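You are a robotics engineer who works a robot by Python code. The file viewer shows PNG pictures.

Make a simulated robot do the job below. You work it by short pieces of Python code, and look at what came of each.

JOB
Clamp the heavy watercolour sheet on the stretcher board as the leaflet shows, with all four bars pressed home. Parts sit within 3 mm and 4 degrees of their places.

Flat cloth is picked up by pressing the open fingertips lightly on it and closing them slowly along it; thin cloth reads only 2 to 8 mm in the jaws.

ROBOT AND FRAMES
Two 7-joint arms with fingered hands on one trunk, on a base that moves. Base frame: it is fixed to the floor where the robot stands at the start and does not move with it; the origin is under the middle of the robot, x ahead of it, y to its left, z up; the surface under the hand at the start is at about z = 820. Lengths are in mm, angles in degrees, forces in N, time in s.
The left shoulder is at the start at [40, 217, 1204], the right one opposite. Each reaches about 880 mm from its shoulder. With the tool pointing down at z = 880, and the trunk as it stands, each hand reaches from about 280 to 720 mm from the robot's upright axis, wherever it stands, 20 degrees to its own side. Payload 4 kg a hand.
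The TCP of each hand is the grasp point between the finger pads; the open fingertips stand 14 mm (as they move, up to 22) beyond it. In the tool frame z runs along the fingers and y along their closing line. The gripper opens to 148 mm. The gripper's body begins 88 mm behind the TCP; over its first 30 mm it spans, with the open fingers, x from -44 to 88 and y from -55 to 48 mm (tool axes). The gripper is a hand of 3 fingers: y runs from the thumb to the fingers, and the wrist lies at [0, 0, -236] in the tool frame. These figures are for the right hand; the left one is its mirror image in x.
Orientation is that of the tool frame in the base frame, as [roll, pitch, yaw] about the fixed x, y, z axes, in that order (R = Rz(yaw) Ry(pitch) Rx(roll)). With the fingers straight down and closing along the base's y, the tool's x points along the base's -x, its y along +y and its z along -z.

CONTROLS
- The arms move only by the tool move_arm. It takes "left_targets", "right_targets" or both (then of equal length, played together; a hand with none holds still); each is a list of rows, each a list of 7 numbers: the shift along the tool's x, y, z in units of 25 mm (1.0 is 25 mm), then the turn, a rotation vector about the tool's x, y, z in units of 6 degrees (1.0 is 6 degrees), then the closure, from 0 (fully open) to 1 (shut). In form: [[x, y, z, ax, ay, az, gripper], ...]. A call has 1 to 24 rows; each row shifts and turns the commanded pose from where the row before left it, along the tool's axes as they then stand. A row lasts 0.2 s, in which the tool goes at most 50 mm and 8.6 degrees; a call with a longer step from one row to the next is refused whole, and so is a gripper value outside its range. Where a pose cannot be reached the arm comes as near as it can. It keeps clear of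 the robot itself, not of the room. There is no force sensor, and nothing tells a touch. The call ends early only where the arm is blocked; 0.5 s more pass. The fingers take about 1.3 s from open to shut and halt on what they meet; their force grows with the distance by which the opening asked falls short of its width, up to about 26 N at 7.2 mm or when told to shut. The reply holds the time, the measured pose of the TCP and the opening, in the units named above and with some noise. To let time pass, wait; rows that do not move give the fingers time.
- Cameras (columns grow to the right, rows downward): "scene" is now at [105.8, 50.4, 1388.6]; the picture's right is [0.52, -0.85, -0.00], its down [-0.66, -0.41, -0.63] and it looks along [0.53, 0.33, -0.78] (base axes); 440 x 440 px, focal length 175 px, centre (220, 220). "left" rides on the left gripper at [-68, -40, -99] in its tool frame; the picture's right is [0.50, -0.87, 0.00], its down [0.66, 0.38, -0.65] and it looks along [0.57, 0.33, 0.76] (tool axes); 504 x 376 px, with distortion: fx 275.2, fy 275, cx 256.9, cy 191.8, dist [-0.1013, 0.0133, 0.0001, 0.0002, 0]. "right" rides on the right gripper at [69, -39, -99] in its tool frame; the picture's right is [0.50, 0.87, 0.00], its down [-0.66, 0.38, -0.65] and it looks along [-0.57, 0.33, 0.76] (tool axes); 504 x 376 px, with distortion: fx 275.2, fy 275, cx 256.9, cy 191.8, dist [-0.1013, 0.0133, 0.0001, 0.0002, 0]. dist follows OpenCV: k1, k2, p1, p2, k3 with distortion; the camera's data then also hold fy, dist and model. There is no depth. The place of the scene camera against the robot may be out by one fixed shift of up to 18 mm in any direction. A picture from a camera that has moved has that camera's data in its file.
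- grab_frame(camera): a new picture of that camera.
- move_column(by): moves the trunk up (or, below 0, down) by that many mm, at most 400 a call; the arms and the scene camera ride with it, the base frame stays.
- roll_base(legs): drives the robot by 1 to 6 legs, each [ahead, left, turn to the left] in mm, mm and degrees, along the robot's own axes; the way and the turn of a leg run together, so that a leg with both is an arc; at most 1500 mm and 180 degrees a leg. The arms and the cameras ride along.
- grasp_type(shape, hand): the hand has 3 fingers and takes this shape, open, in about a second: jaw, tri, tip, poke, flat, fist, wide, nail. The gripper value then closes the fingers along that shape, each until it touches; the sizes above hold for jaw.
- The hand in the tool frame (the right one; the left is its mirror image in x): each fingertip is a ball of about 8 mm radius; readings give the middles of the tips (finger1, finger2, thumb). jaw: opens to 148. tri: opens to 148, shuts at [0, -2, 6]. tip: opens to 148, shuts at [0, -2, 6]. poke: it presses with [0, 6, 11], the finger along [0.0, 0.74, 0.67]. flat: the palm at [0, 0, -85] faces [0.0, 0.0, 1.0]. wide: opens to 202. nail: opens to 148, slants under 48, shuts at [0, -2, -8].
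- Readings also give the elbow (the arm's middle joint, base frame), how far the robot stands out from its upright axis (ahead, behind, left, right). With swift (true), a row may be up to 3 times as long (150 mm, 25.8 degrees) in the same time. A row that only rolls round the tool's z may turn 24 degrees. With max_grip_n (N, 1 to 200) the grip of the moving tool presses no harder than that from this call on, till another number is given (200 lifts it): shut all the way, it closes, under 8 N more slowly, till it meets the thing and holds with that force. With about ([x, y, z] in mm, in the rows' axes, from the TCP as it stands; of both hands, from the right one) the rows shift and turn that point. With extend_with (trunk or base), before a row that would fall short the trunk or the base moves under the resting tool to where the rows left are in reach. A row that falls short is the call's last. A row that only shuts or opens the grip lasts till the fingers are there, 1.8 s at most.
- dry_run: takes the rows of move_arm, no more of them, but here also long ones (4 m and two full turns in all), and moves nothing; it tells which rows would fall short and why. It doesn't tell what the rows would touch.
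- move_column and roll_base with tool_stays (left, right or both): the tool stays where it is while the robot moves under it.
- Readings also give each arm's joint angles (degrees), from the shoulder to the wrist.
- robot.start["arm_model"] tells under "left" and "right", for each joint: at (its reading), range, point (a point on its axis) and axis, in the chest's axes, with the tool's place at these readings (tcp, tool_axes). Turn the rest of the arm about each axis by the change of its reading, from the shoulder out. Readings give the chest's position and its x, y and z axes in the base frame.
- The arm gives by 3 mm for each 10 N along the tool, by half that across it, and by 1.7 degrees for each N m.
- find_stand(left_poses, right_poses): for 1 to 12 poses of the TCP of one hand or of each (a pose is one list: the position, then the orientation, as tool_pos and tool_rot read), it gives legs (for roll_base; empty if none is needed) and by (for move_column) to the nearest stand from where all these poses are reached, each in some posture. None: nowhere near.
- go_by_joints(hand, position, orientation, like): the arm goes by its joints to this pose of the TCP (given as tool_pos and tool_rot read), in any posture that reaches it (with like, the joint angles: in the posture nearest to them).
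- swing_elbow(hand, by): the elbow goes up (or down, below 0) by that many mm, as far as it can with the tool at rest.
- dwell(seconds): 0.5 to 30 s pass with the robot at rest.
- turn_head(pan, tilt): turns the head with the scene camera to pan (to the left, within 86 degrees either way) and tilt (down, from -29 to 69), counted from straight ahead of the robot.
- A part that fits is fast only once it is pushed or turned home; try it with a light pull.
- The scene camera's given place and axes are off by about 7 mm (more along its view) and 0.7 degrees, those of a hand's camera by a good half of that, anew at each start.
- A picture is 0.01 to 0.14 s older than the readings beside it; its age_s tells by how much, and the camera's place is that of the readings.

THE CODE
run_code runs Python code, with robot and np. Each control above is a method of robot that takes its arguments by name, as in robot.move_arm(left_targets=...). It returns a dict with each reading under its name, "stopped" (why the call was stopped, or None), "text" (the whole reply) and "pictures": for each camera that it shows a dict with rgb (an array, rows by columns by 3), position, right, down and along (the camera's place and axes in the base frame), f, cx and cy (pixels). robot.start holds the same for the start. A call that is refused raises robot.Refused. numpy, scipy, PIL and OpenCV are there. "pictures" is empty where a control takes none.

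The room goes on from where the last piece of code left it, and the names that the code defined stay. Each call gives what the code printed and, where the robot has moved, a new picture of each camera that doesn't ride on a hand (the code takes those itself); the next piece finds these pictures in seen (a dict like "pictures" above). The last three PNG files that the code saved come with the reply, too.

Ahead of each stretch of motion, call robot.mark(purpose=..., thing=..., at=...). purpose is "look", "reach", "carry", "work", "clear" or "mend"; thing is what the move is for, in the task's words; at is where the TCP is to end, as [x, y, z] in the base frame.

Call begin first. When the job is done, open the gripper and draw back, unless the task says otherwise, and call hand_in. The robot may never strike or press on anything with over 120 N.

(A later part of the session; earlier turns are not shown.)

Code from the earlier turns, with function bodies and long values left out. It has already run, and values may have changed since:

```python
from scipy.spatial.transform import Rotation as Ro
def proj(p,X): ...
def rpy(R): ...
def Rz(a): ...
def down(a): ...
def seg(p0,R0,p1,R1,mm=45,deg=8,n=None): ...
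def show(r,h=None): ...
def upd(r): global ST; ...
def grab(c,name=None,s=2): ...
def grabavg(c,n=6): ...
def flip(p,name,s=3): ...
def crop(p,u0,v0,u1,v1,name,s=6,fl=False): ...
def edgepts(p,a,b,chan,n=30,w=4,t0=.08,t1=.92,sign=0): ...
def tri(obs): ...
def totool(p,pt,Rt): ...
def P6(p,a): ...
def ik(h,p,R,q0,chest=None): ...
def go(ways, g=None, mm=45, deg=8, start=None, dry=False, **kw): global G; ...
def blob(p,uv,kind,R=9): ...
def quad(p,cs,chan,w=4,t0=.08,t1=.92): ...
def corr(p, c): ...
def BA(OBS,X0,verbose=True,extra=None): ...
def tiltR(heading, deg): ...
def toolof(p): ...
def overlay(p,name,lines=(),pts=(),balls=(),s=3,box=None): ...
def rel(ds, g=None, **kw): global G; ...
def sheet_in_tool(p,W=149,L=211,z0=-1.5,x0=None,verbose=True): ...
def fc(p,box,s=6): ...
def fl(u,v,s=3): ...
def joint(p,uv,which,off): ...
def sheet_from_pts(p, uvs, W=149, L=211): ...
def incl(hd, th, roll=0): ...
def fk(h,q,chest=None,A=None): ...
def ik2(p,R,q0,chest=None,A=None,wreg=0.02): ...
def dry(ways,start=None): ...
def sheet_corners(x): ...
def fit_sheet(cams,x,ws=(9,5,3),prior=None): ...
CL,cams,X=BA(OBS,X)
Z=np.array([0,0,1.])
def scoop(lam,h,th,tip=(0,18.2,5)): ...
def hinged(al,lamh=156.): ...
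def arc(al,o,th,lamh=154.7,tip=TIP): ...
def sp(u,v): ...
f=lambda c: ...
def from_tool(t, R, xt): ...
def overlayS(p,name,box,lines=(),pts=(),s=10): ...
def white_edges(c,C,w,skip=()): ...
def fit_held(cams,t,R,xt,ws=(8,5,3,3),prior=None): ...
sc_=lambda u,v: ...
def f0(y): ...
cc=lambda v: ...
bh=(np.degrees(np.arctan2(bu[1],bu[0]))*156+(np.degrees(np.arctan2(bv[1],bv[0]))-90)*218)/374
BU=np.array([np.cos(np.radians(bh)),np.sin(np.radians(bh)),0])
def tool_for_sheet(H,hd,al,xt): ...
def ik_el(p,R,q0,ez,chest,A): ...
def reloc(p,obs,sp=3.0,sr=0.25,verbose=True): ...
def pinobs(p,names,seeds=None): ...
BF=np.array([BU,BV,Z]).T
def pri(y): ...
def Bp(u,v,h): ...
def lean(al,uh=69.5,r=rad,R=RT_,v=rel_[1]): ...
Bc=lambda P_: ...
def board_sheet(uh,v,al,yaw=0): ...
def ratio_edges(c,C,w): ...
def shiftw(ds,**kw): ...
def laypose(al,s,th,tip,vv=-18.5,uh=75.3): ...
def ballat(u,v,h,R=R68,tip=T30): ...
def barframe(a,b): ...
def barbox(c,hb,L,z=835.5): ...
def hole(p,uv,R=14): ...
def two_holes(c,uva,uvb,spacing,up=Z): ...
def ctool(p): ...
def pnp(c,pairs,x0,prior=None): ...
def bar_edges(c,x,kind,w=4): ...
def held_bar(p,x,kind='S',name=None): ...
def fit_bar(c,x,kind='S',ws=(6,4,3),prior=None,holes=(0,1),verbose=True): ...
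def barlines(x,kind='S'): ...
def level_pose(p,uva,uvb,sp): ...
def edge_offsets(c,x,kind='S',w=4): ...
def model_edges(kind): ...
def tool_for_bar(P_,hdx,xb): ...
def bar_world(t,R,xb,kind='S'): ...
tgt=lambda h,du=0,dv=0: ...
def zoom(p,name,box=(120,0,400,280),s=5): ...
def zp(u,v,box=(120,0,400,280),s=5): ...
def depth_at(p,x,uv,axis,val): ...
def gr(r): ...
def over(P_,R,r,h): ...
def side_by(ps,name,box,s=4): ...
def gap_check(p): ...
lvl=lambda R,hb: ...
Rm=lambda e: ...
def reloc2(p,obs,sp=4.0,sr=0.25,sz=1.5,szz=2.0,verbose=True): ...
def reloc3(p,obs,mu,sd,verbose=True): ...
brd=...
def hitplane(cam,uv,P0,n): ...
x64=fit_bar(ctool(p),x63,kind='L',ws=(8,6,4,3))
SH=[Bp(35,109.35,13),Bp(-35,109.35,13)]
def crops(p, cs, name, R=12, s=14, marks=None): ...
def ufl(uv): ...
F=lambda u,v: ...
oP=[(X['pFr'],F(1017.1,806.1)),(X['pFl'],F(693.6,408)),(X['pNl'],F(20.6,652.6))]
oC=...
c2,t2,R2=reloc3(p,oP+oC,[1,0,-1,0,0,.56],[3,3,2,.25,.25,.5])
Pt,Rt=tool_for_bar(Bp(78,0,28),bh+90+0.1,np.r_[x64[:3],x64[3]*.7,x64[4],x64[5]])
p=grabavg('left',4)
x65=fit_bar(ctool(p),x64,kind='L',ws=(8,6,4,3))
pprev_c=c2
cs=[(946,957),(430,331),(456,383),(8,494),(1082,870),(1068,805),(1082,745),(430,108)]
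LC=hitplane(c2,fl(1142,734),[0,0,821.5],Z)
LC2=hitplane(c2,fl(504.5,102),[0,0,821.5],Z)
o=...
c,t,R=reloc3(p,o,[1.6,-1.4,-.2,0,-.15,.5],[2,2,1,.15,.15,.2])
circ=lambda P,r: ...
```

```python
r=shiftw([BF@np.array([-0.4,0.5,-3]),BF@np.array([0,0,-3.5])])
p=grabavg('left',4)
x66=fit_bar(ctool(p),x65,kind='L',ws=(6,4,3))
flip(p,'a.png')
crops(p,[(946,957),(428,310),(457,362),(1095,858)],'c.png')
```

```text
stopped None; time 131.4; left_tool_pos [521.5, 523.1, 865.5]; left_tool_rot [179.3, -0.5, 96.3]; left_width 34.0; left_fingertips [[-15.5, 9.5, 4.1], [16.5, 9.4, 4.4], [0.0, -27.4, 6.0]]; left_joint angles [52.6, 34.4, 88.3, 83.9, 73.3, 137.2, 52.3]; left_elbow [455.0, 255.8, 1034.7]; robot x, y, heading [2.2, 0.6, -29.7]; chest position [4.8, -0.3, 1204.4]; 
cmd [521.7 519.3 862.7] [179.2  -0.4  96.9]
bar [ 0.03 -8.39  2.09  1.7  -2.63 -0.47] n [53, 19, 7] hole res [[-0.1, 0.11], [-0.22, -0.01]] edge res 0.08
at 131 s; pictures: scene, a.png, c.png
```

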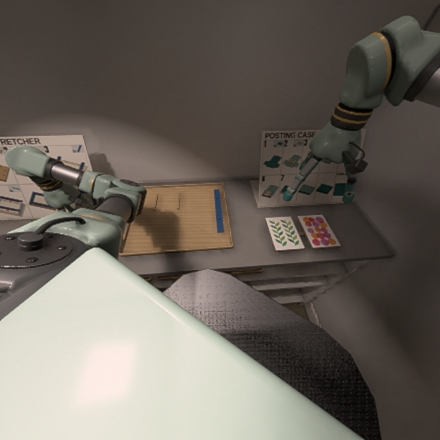

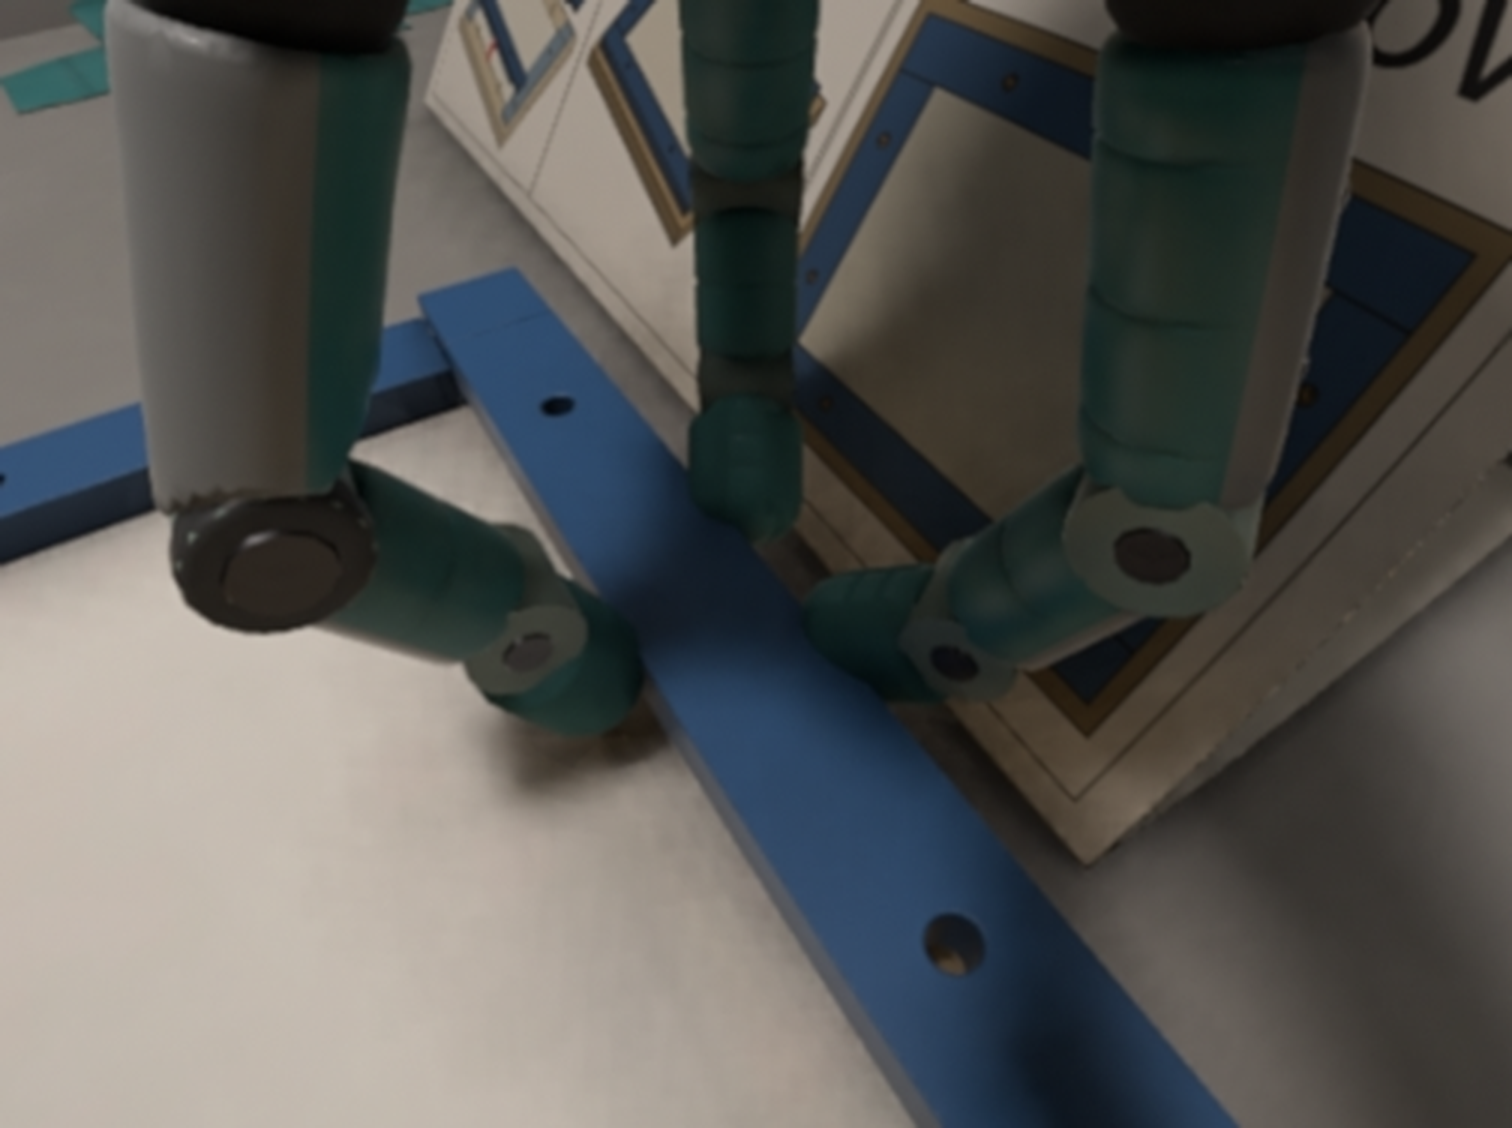

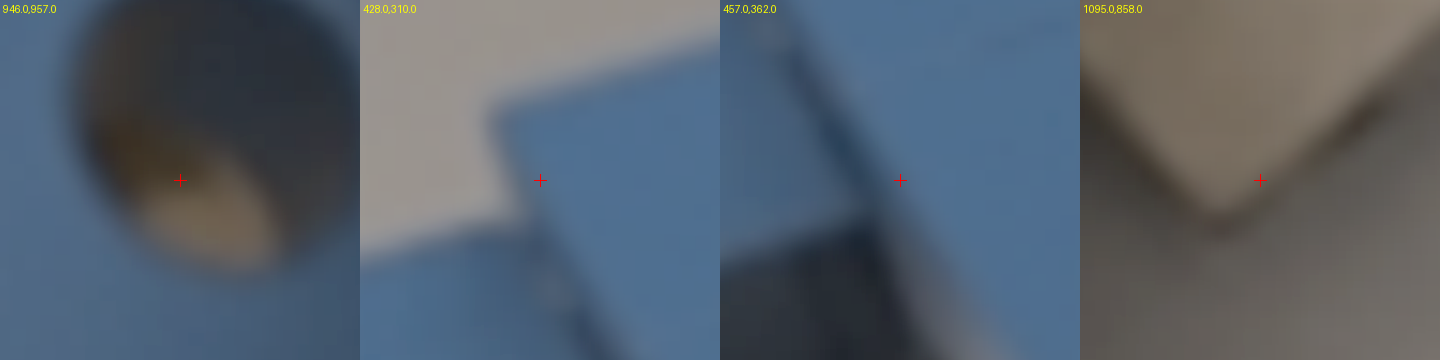

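```python
crops(p,[(954,944),(451,368),(426,101),(1087,867)],'c.png',R=14)
o=[(Bp(64.5,96.35,13),F(451.5,368)),(LC,F(1087,867)),(LC2,F(425,102))]
c,t,R=reloc3(p,o,[1.6,-1,0,-0.05,-.2,.55],[2,2,1,.1,.1,.15]); hw=bar_world(t,R,x66,'L')
Rr=Ro.from_rotvec(x66[3:6],degrees=True).as_matrix()
hb_=lambda m: t+R@(x66[:3]+Rr@np.array(m,float))
print('bottom holes',Bc(hb_((-60,0,12))),Bc(hb_((60,0,12))))
overlay(c,'b.png',lines=circ(Bp(78.1,-60.2,12.5),1.5)+circ(Bp(78.1,-60.2,10),3)+circ(hb_((-60,0,12)),3.5)+circ(hb_((-60,0,0)),3.5),box=(160,35,215,85),s=20)
```

```text
reloc3 [ 2.49 -0.7   0.22 -0.14 -0.23  0.58] sd [0.22 0.19 0.31 0.08 0.1  0.07] res [ 0.29 -0.11 -0.14  0.14 -0.24 -0.12]
holes (u,v,top h) [array([ 79.7, -59.7,  26.2]), array([78.2, 60.2, 21.4])] roll -0.9
bottom holes [ 79.6 -60.2  14.2] [78.  59.7  9.4]
at 131 s; pictures: c.png, b.png
```

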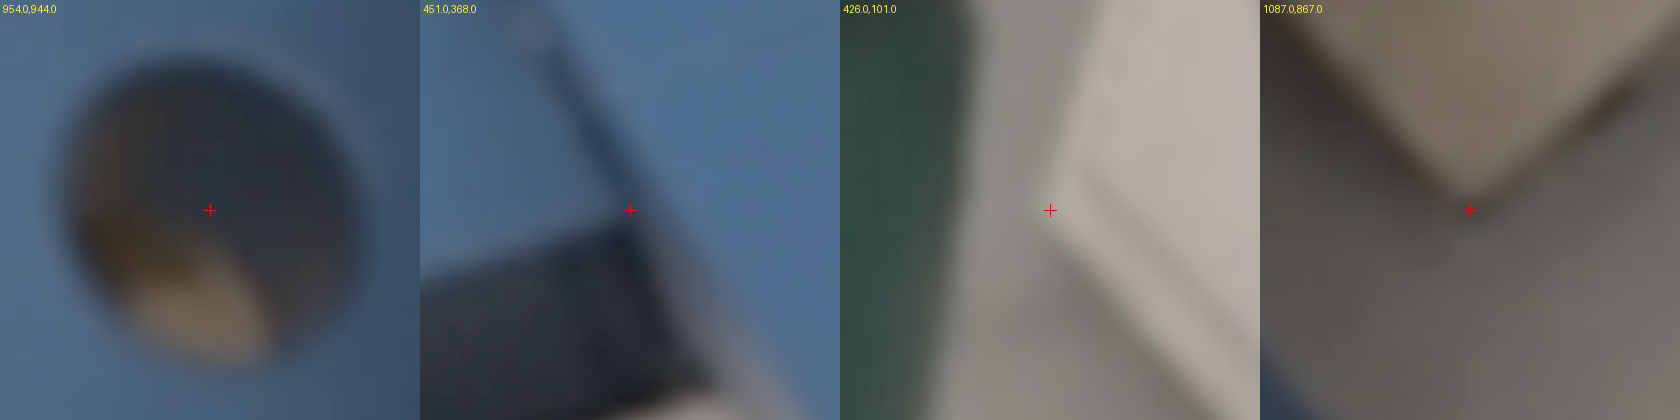

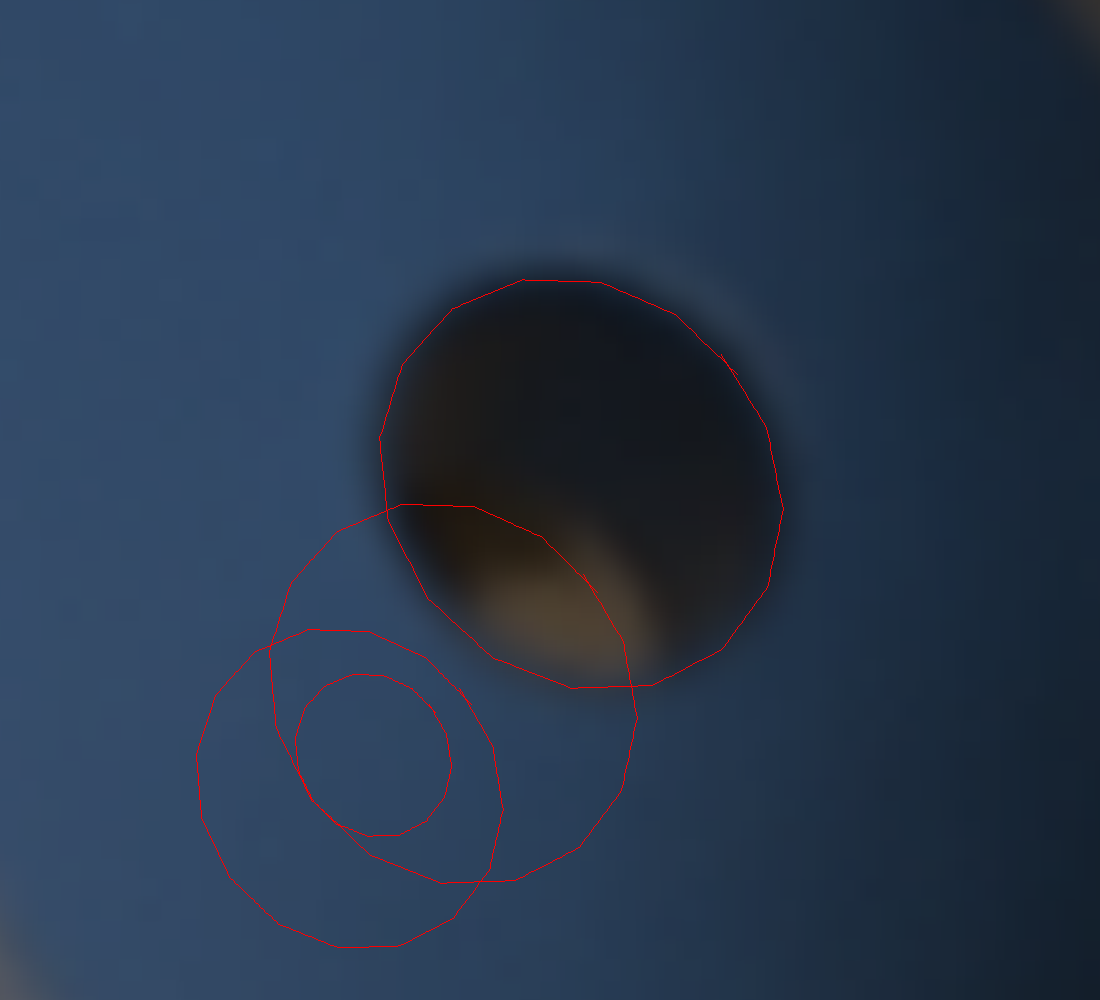

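```python
robot.mark(purpose='mend',thing='first long bar',at=[520,522,865])
r=rel([(0,-0.95,-0.5,0,0,0.85)])
p=grabavg('left',4)
x67=fit_bar(ctool(p),x66,kind='L',ws=(6,4,3))
flip(p,'a.png')
crops(p,[(954,944),(451,368),(426,101),(1087,867)],'c.png',R=14)
```

```text
stopped None; time 131.9; left_tool_pos [521.4, 523.2, 865.3]; left_tool_rot [179.4, -0.4, 96.0]; left_width 34.0; left_fingertips [[-15.5, 9.5, 4.1], [16.5, 9.4, 4.4], [0.0, -27.4, 6.0]]; left_joint angles [52.6, 34.5, 88.4, 83.7, 73.2, 137.2, 52.0]; left_elbow [455.0, 255.8, 1034.7]; robot x, y, heading [2.2, 0.6, -29.7]; chest position [4.9, -0.5, 1204.4]; 
cmd [520.8 519.2 863.2] [179.2  -0.4  96.1]
bar [-0.07 -8.33  1.86  1.96 -2.65 -0.76] n [53, 19, 7] hole res [[-0.1, 0.11], [-0.23, 0.02]] edge res 0.06
at 132 s; pictures: scene, a.png, c.png
```

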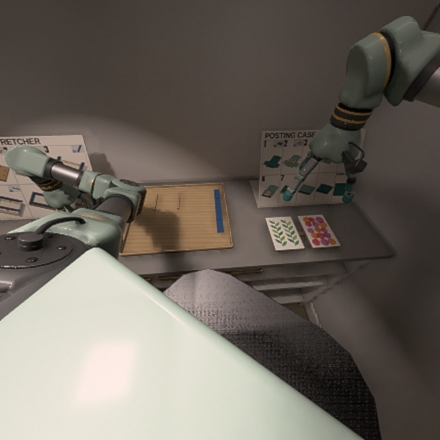

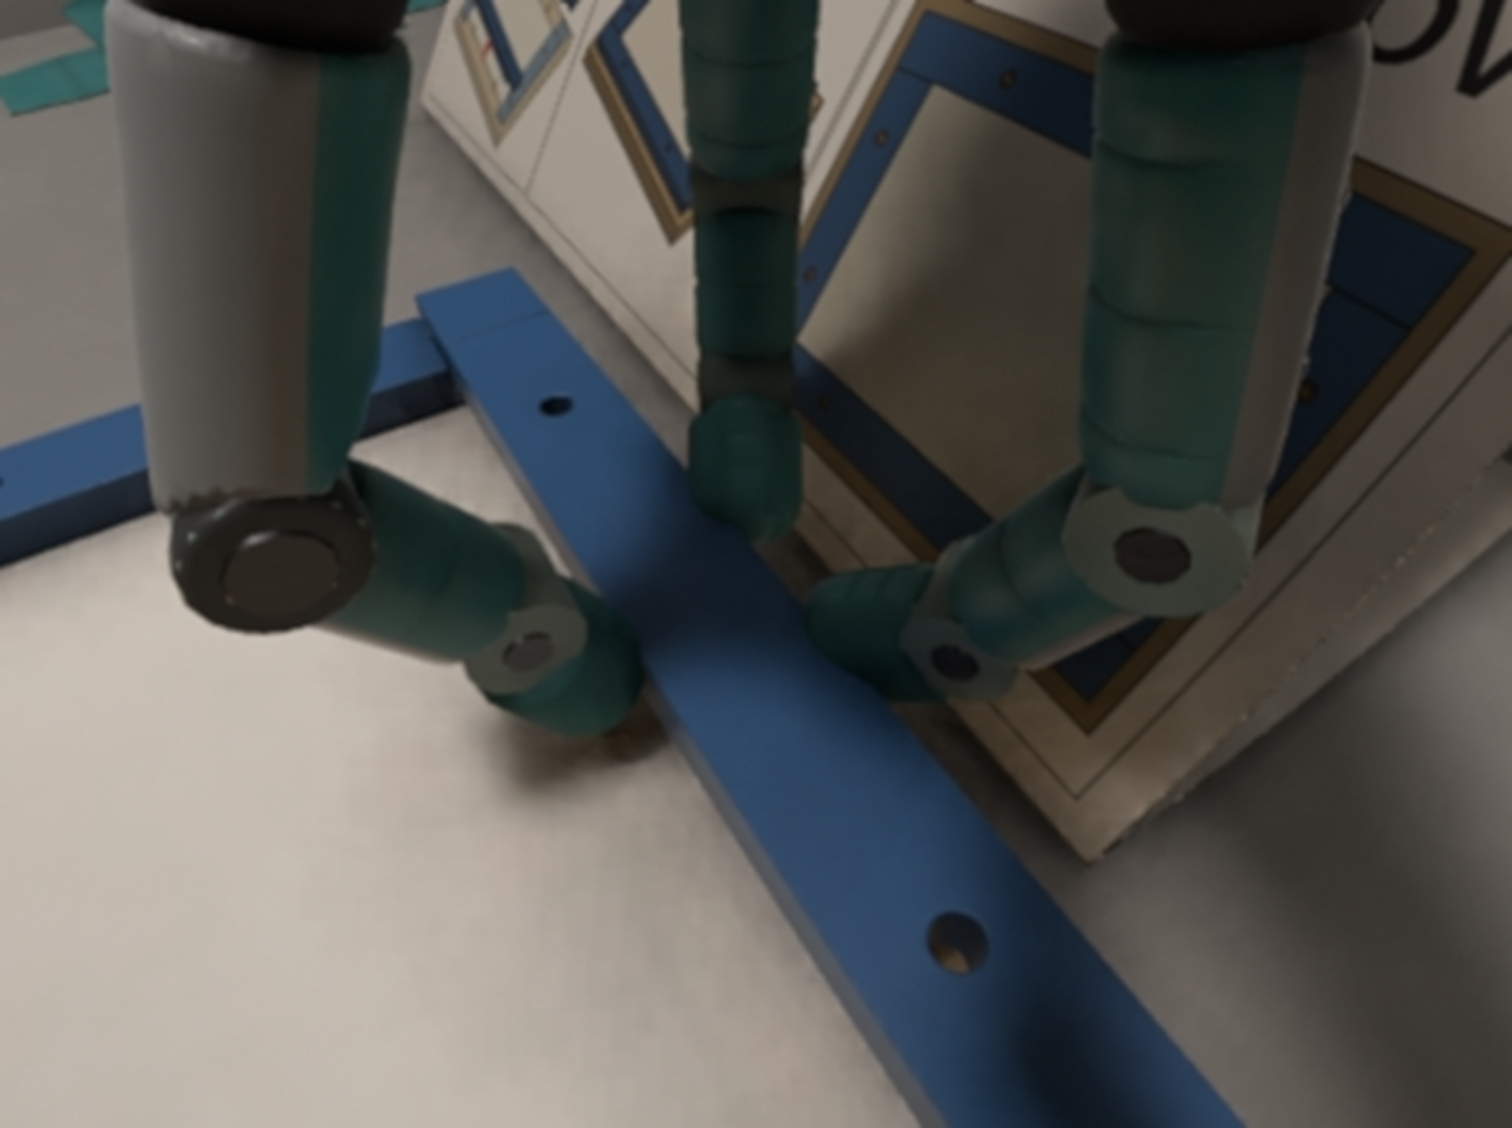

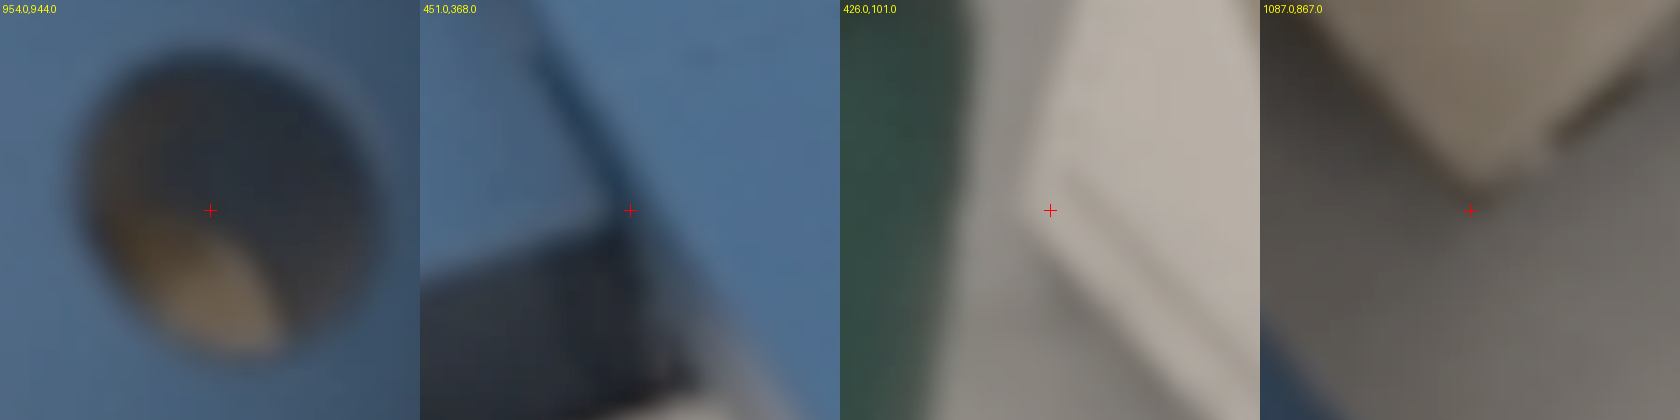

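```python
r=shiftw([(0,0,2.5)])
p=grabavg('left',4)
x68=fit_bar(ctool(p),x67,kind='L',ws=(6,4,3))
flip(p,'a.png')
hc=ufl(proj(ctool(p),x68[:3]+Ro.from_rotvec(x68[3:6],degrees=True).apply([-60,0,0])))
crops(p,[tuple(hc),(451,372),(426,104),(1087,867)],'c.png',R=14)
```

```text
stopped None; time 132.6; left_tool_pos [520.9, 520.3, 866.2]; left_tool_rot [179.4, -0.4, 95.9]; left_width 34.4; left_fingertips [[-15.5, 9.5, 4.1], [16.5, 9.4, 4.4], [0.0, -27.4, 6.0]]; left_joint angles [53.0, 34.3, 88.4, 84.3, 72.8, 137.2, 51.4]; left_elbow [452.9, 253.3, 1033.9]; robot x, y, heading [2.2, 0.7, -29.7]; chest position [5.4, -0.2, 1203.3]; 
cmd [520.8 519.2 865.7] [179.2  -0.4  96.1]
bar [-0.13 -8.42  2.3   1.09 -1.84 -0.36] n [53, 23, 7] hole res [[-0.1, 0.11], [-0.17, -0.01]] edge res 0.07
at 133 s; pictures: scene, a.png, c.png
```

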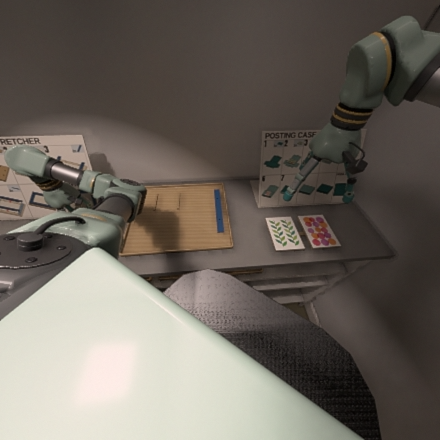

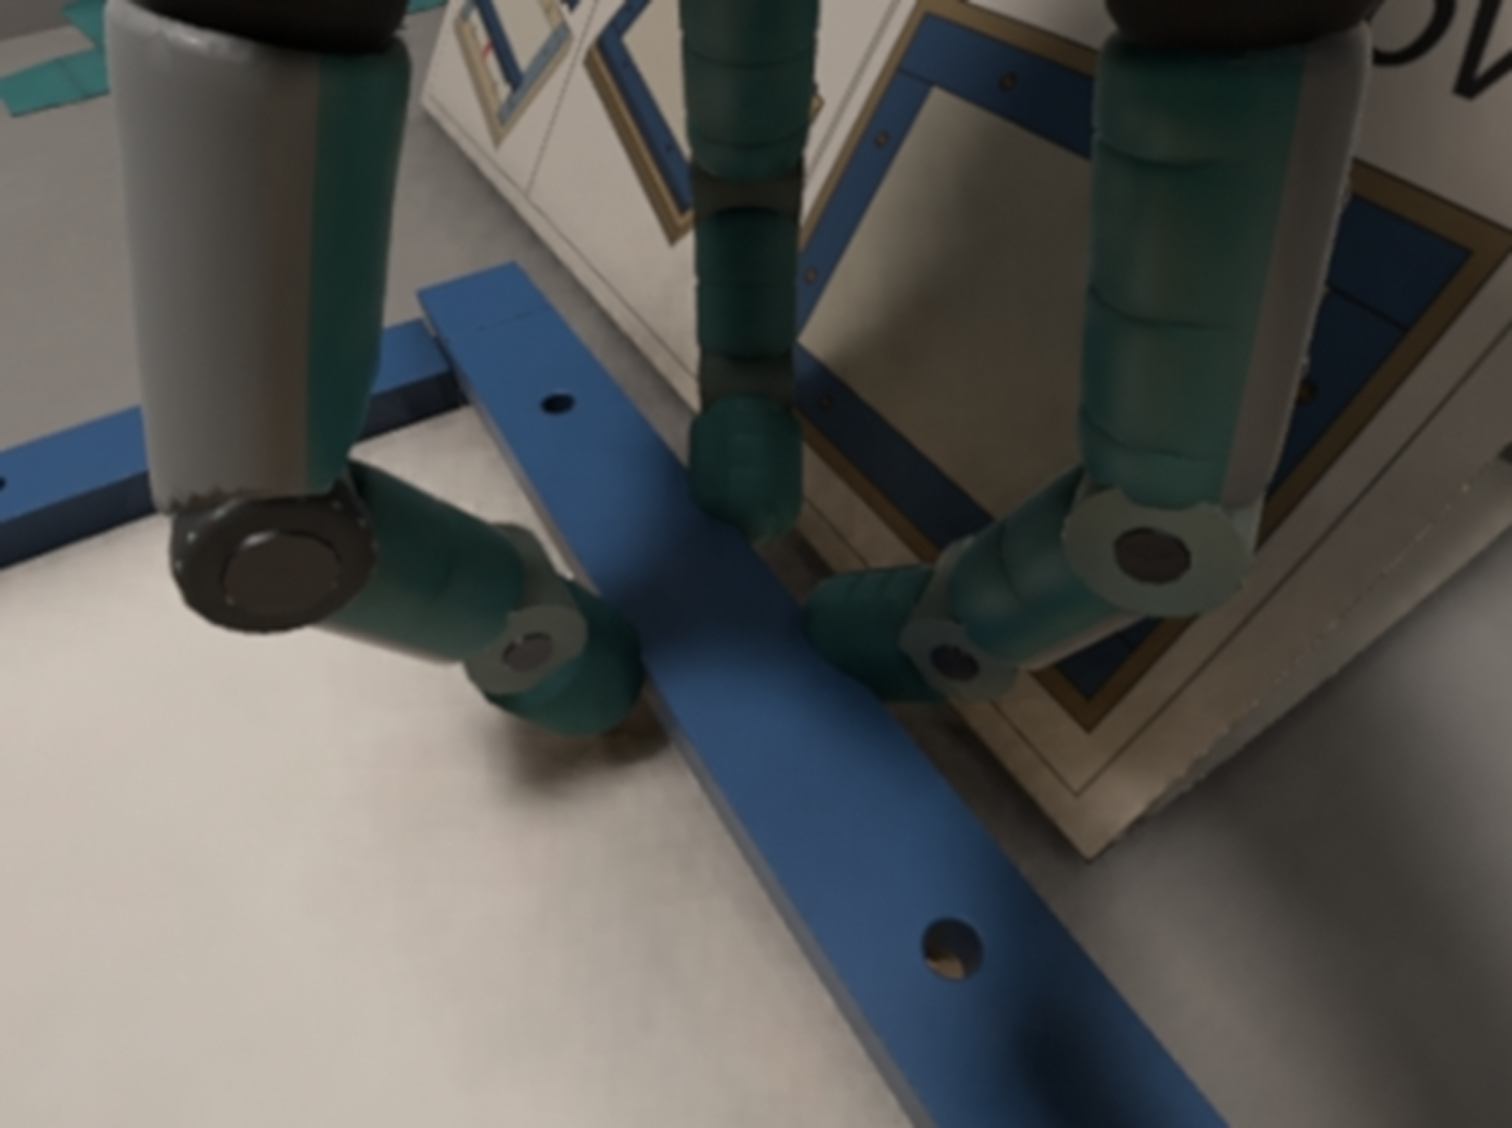

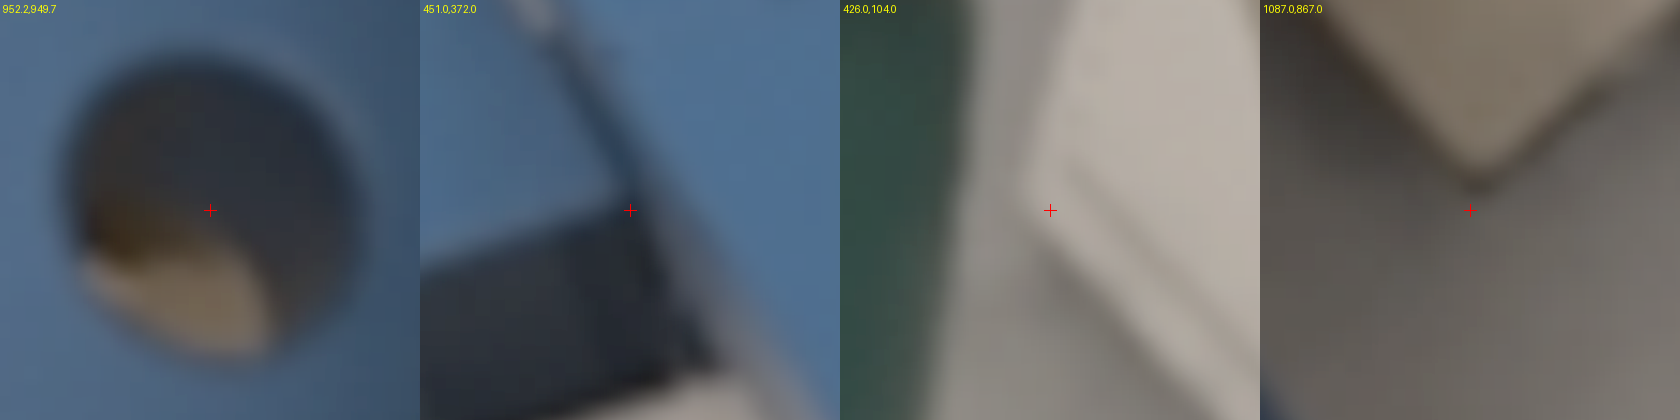

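```python
o=[(Bp(64.5,96.35,13),F(450.5,368.5)),(LC,F(1088.5,862)),(LC2,F(421,102))]
c,t,R=reloc3(p,o,[1.6,-1,0,-0.05,-.2,.55],[2,2,1,.1,.1,.15]); hw=bar_world(t,R,x68,'L')
Rr=Ro.from_rotvec(x68[3:6],degrees=True).as_matrix()
hb_=lambda m: t+R@(x68[:3]+Rr@np.array(m,float))
print('bottom holes',Bc(hb_((-60,0,12))),Bc(hb_((60,0,12))))
overlay(c,'b.png',lines=circ(Bp(78.1,-60.2,12.5),1.5)+circ(Bp(78.1,-60.2,10),3)+circ(hb_((-60,0,12)),3.5)+circ(hb_((-60,0,0)),3.5),box=(160,35,215,85),s=20)
crops(pprev_c,[(1017,806)],'c.png',R=14)
```

```text
reloc3 [ 2.45 -1.33 -0.15 -0.12 -0.22  0.55] sd [0.21 0.19 0.3  0.07 0.1  0.07] res [ 0.15 -0.06 -0.07  0.07 -0.15 -0.11]
holes (u,v,top h) [array([ 78.7, -60.1,  25.4]), array([78.2, 59.9, 22.1])] roll -0.3
bottom holes [ 78.6 -60.4  13.5] [78.1 59.5 10.1]
at 133 s; pictures: b.png, c.png
```

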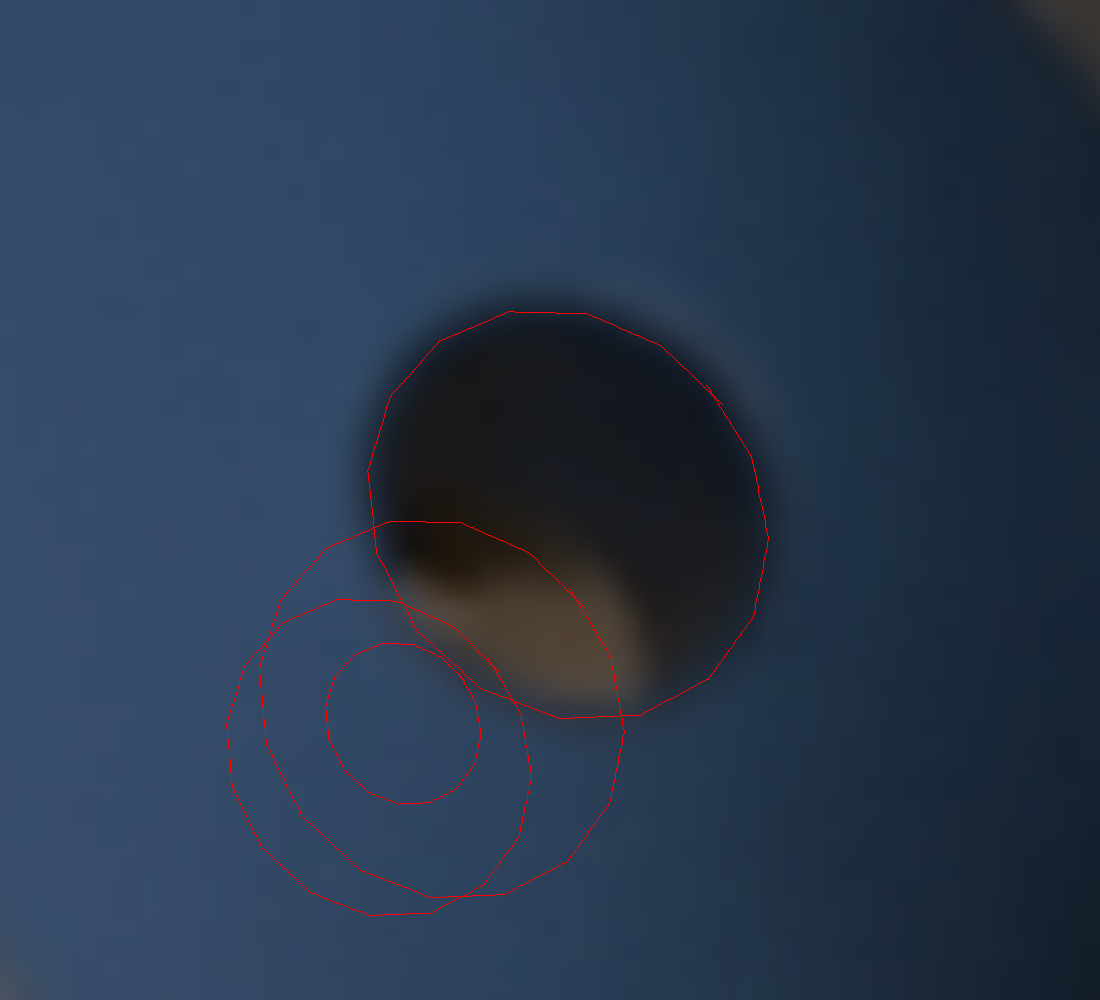

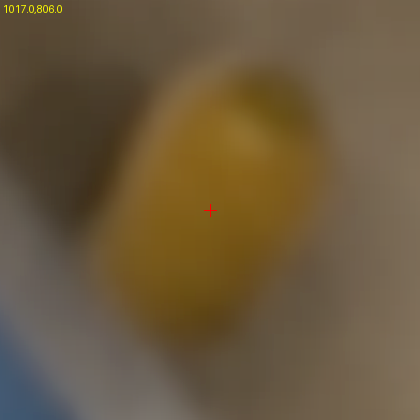

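```python
r=rel([(0,-0.35,0,0,0,0.3),(0,0,1.7,0,1.3,0)])
p=grabavg('left',4)
x69=fit_bar(ctool(p),x68,kind='L',ws=(6,4,3))
flip(p,'a.png')
hc=ufl(proj(ctool(p),x69[:3]+Ro.from_rotvec(x69[3:6],degrees=True).apply([-60,0,0])))
crops(p,[tuple(hc),(451,372),(426,104),(1087,867)],'c.png',R=14)
```

```text
stopped None; time 133.5; left_tool_pos [520.7, 519.9, 863.5]; left_tool_rot [179.5, -1.6, 95.3]; left_width 34.3; left_fingertips [[-15.5, 9.5, 4.1], [15.6, 9.3, 4.0], [0.0, -27.4, 6.0]]; left_joint angles [52.0, 33.7, 87.8, 84.8, 74.0, 136.6, 51.9]; left_elbow [455.8, 254.2, 1030.1]; robot x, y, heading [2.2, 0.6, -29.7]; chest position [6.0, -1.5, 1204.0]; 
cmd [520.4 519.2 864. ] [179.2  -1.7  95.8]
bar [-0.23 -8.46  2.29  1.1  -1.92 -0.37] n [53, 23, 7] hole res [[-0.11, 0.12], [-0.23, 0.0]] edge res 0.08
at 134 s; pictures: scene, a.png, c.png
```

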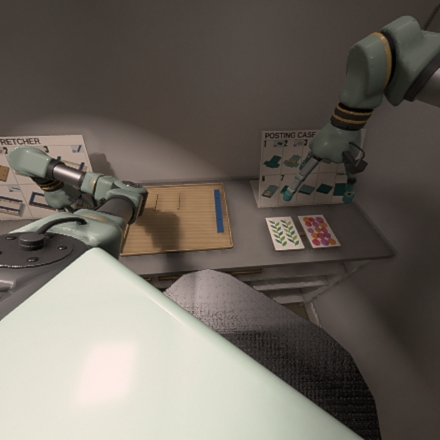

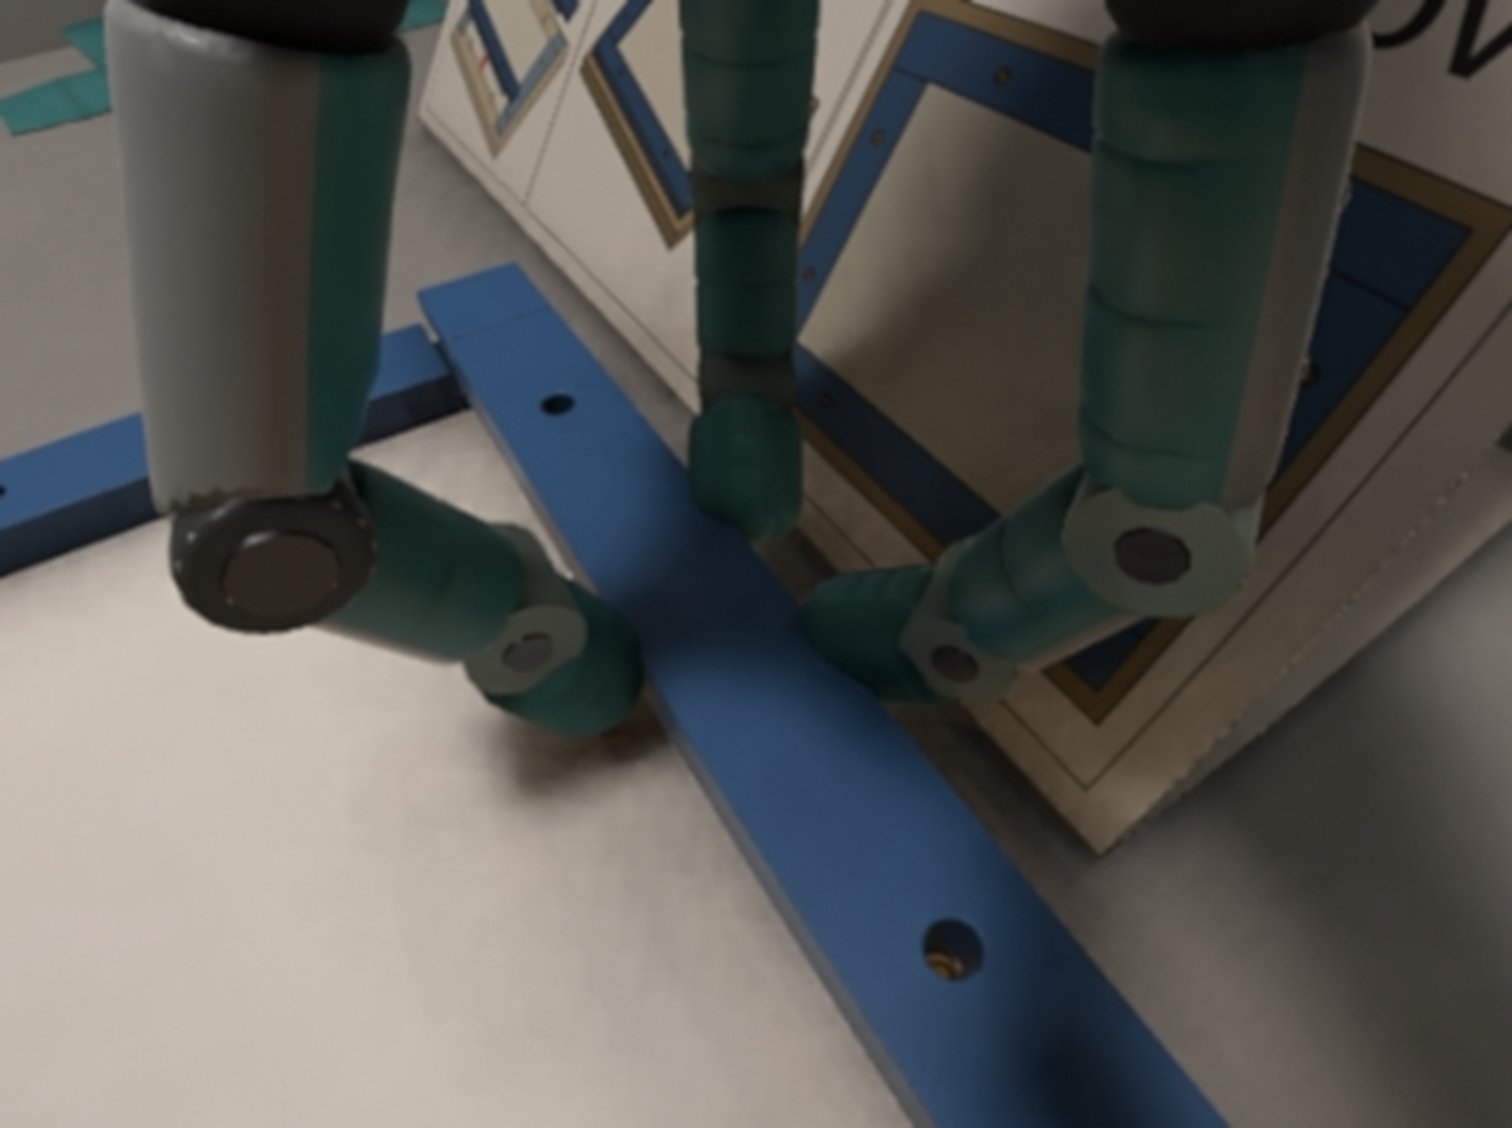

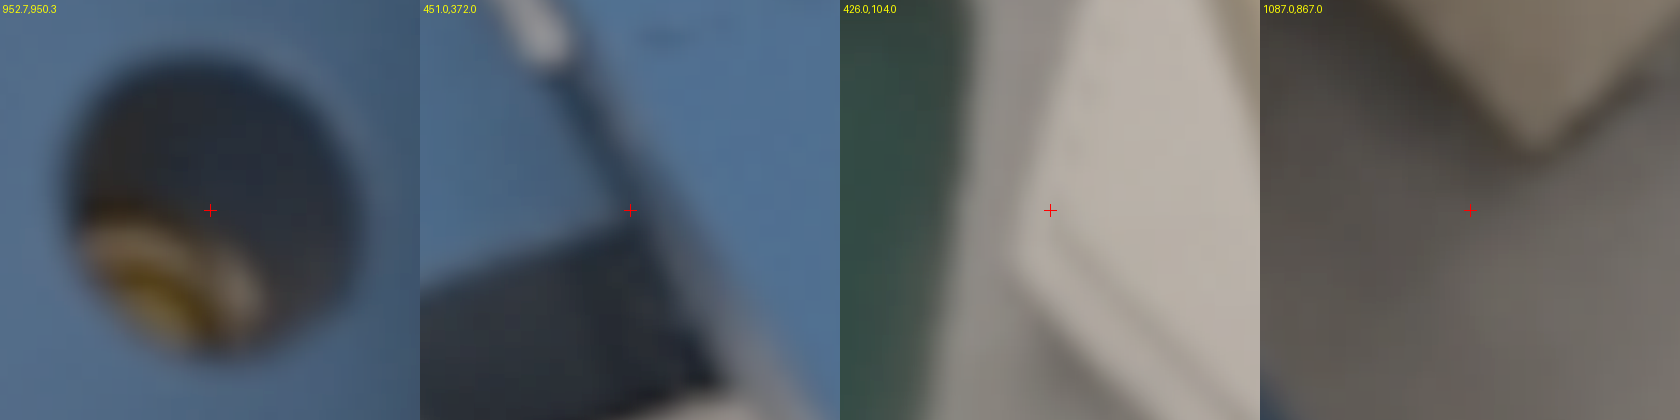

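```python
robot.mark(purpose='carry',thing='first long bar',at=[520,520,854])
r=shiftw([(0,0,-3),(0,0,-3),(0,0,-3.5)])
p=grabavg('left',4)
x70=fit_bar(ctool(p),x69,kind='L',ws=(6,4,3))
flip(p,'a.png')
```

```text
stopped None; time 134.5; left_tool_pos [520.8, 520.6, 856.7]; left_tool_rot [179.4, -1.7, 95.3]; left_width 34.3; left_fingertips [[-15.5, 9.5, 4.1], [15.6, 9.3, 4.0], [0.0, -27.4, 6.0]]; left_joint angles [50.6, 33.3, 88.2, 84.6, 75.7, 136.2, 53.1]; left_elbow [452.1, 250.1, 1021.9]; robot x, y, heading [2.2, 0.7, -29.7]; chest position [6.1, -1.5, 1204.1]; 
cmd [520.4 519.2 854.5] [179.2  -1.7  95.8]
bar [-0.06 -8.02  2.95  1.78 -1.71 -0.48] n [55, 18, 7] hole res [[-0.22, 0.18], [-0.3, 0.1]] edge res 0.11
at 134 s; pictures: scene, a.png
```

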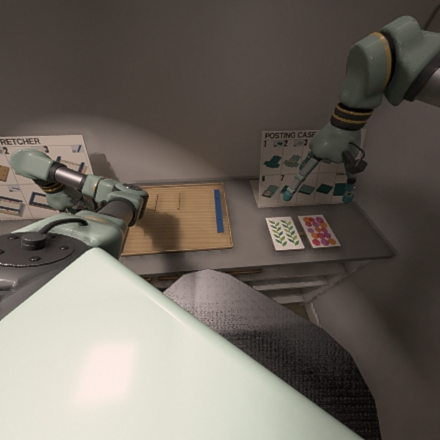

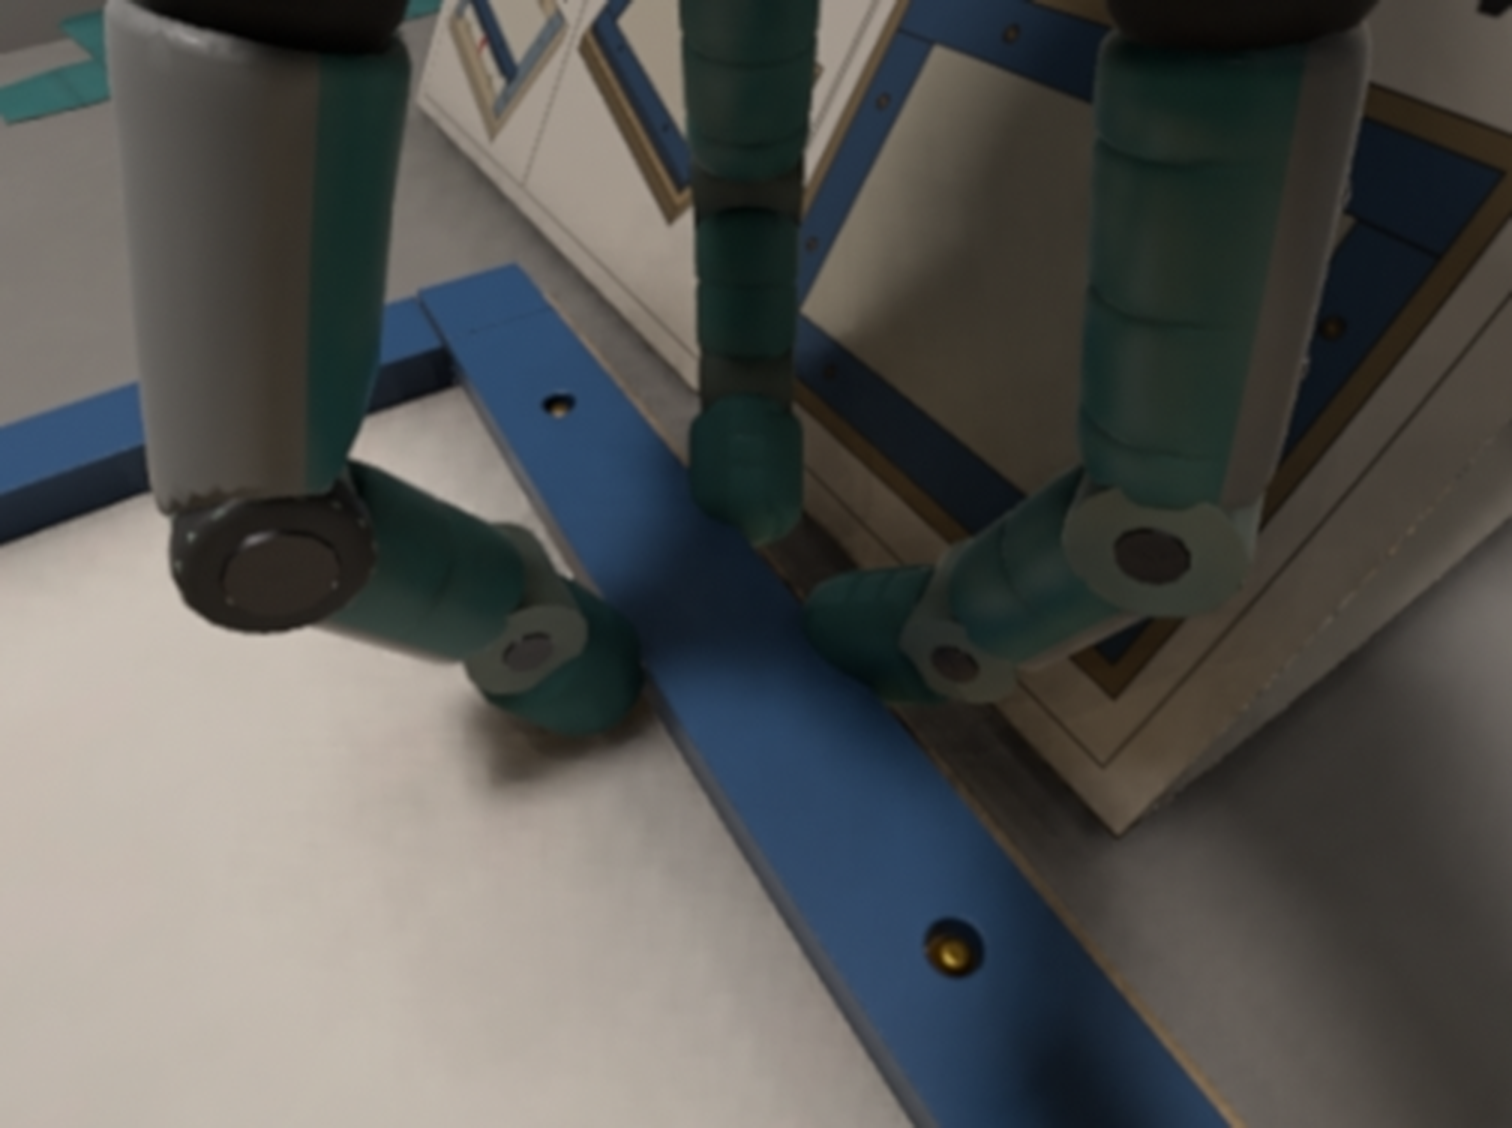

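```python
o=[(Bp(64.5,96.35,13),F(447,347)),(LC,F(1118,836)),(LC2,F(417,100))]
c,t,R=reloc3(p,o,[1.6,-1,0,-0.05,-.2,.55],[2,2,1,.1,.1,.15]); hw=bar_world(t,R,x70,'L')
Ptop=Bp(78,0,13); Rp=down(bh+90-180)
robot.mark(purpose='work',thing='first long bar',at=[float(v) for v in over(Ptop,Rp,58,0)[0]])
t0=t-Z*1.5
r=rel([(0,0,0,gr(34))],max_grip_n=200)
ways=[(t0+Z*21,R,gr(44),12),(*over(Ptop,Rp,58,9),gr(58),18),(*over(Ptop,Rp,58,5),gr(58))]
r=go(ways,start=(t0,R))
p=grabavg('left',4)
t,R=toolof(p)
tips=[t+R@np.array(q) for q in r['left_fingertips']]; print([Bc(q) for q in tips])
overlay(corr(p,CL),'b.png',pts=[Bp(78,-60,13),Bp(78,60,13)]+SH,lines=brd)
```

```text
reloc3 [ 2.6  -1.07 -0.7  -0.32 -0.19  0.53] sd [0.22 0.19 0.31 0.12 0.1  0.07] res [ 0.03  0.25 -0.02 -0.03 -0.06 -0.76]
holes (u,v,top h) [array([ 77. , -59.8,  15.3]), array([77.4, 60.2, 14.7])] roll -1.1
stopped None; time 135.7; left_tool_pos [519.4, 521.4, 855.8]; left_tool_rot [179.6, -1.8, 95.4]; left_width 57.7; left_fingertips [[-29.4, 17.8, 4.9], [30.4, 16.9, 6.4], [0.1, -37.7, 5.7]]; left_joint angles [50.4, 33.2, 88.2, 84.6, 75.8, 136.1, 53.2]; left_elbow [450.9, 253.8, 1025.2]; robot x, y, heading [2.2, 0.7, -29.7]; chest position [5.9, -1.3, 1204.1]; 
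cmd [520.4 519.2 854.5] [179.2  -1.7  95.8]
stopped None; time 137.4; left_tool_pos [484.8, 517.2, 870.8]; left_tool_rot [180.0, -0.4, 95.9]; left_width 97.6; left_fingertips [[-49.9, 29.3, 5.8], [50.5, 29.2, 6.1], [-0.7, -58.3, 6.5]]; left_joint angles [55.4, 33.4, 92.0, 91.8, 68.1, 136.2, 43.4]; left_elbow [460.1, 246.3, 1041.5]; robot x, y, heading [2.2, 0.6, -29.7]; chest position [6.1, -1.0, 1204.0]; 
[array([ 77.9, -47.4,  25.7]), array([78.9, 53. , 26.2]), array([-9.1,  2.8, 25.4])]
at 137 s; pictures: scene, b.png
```

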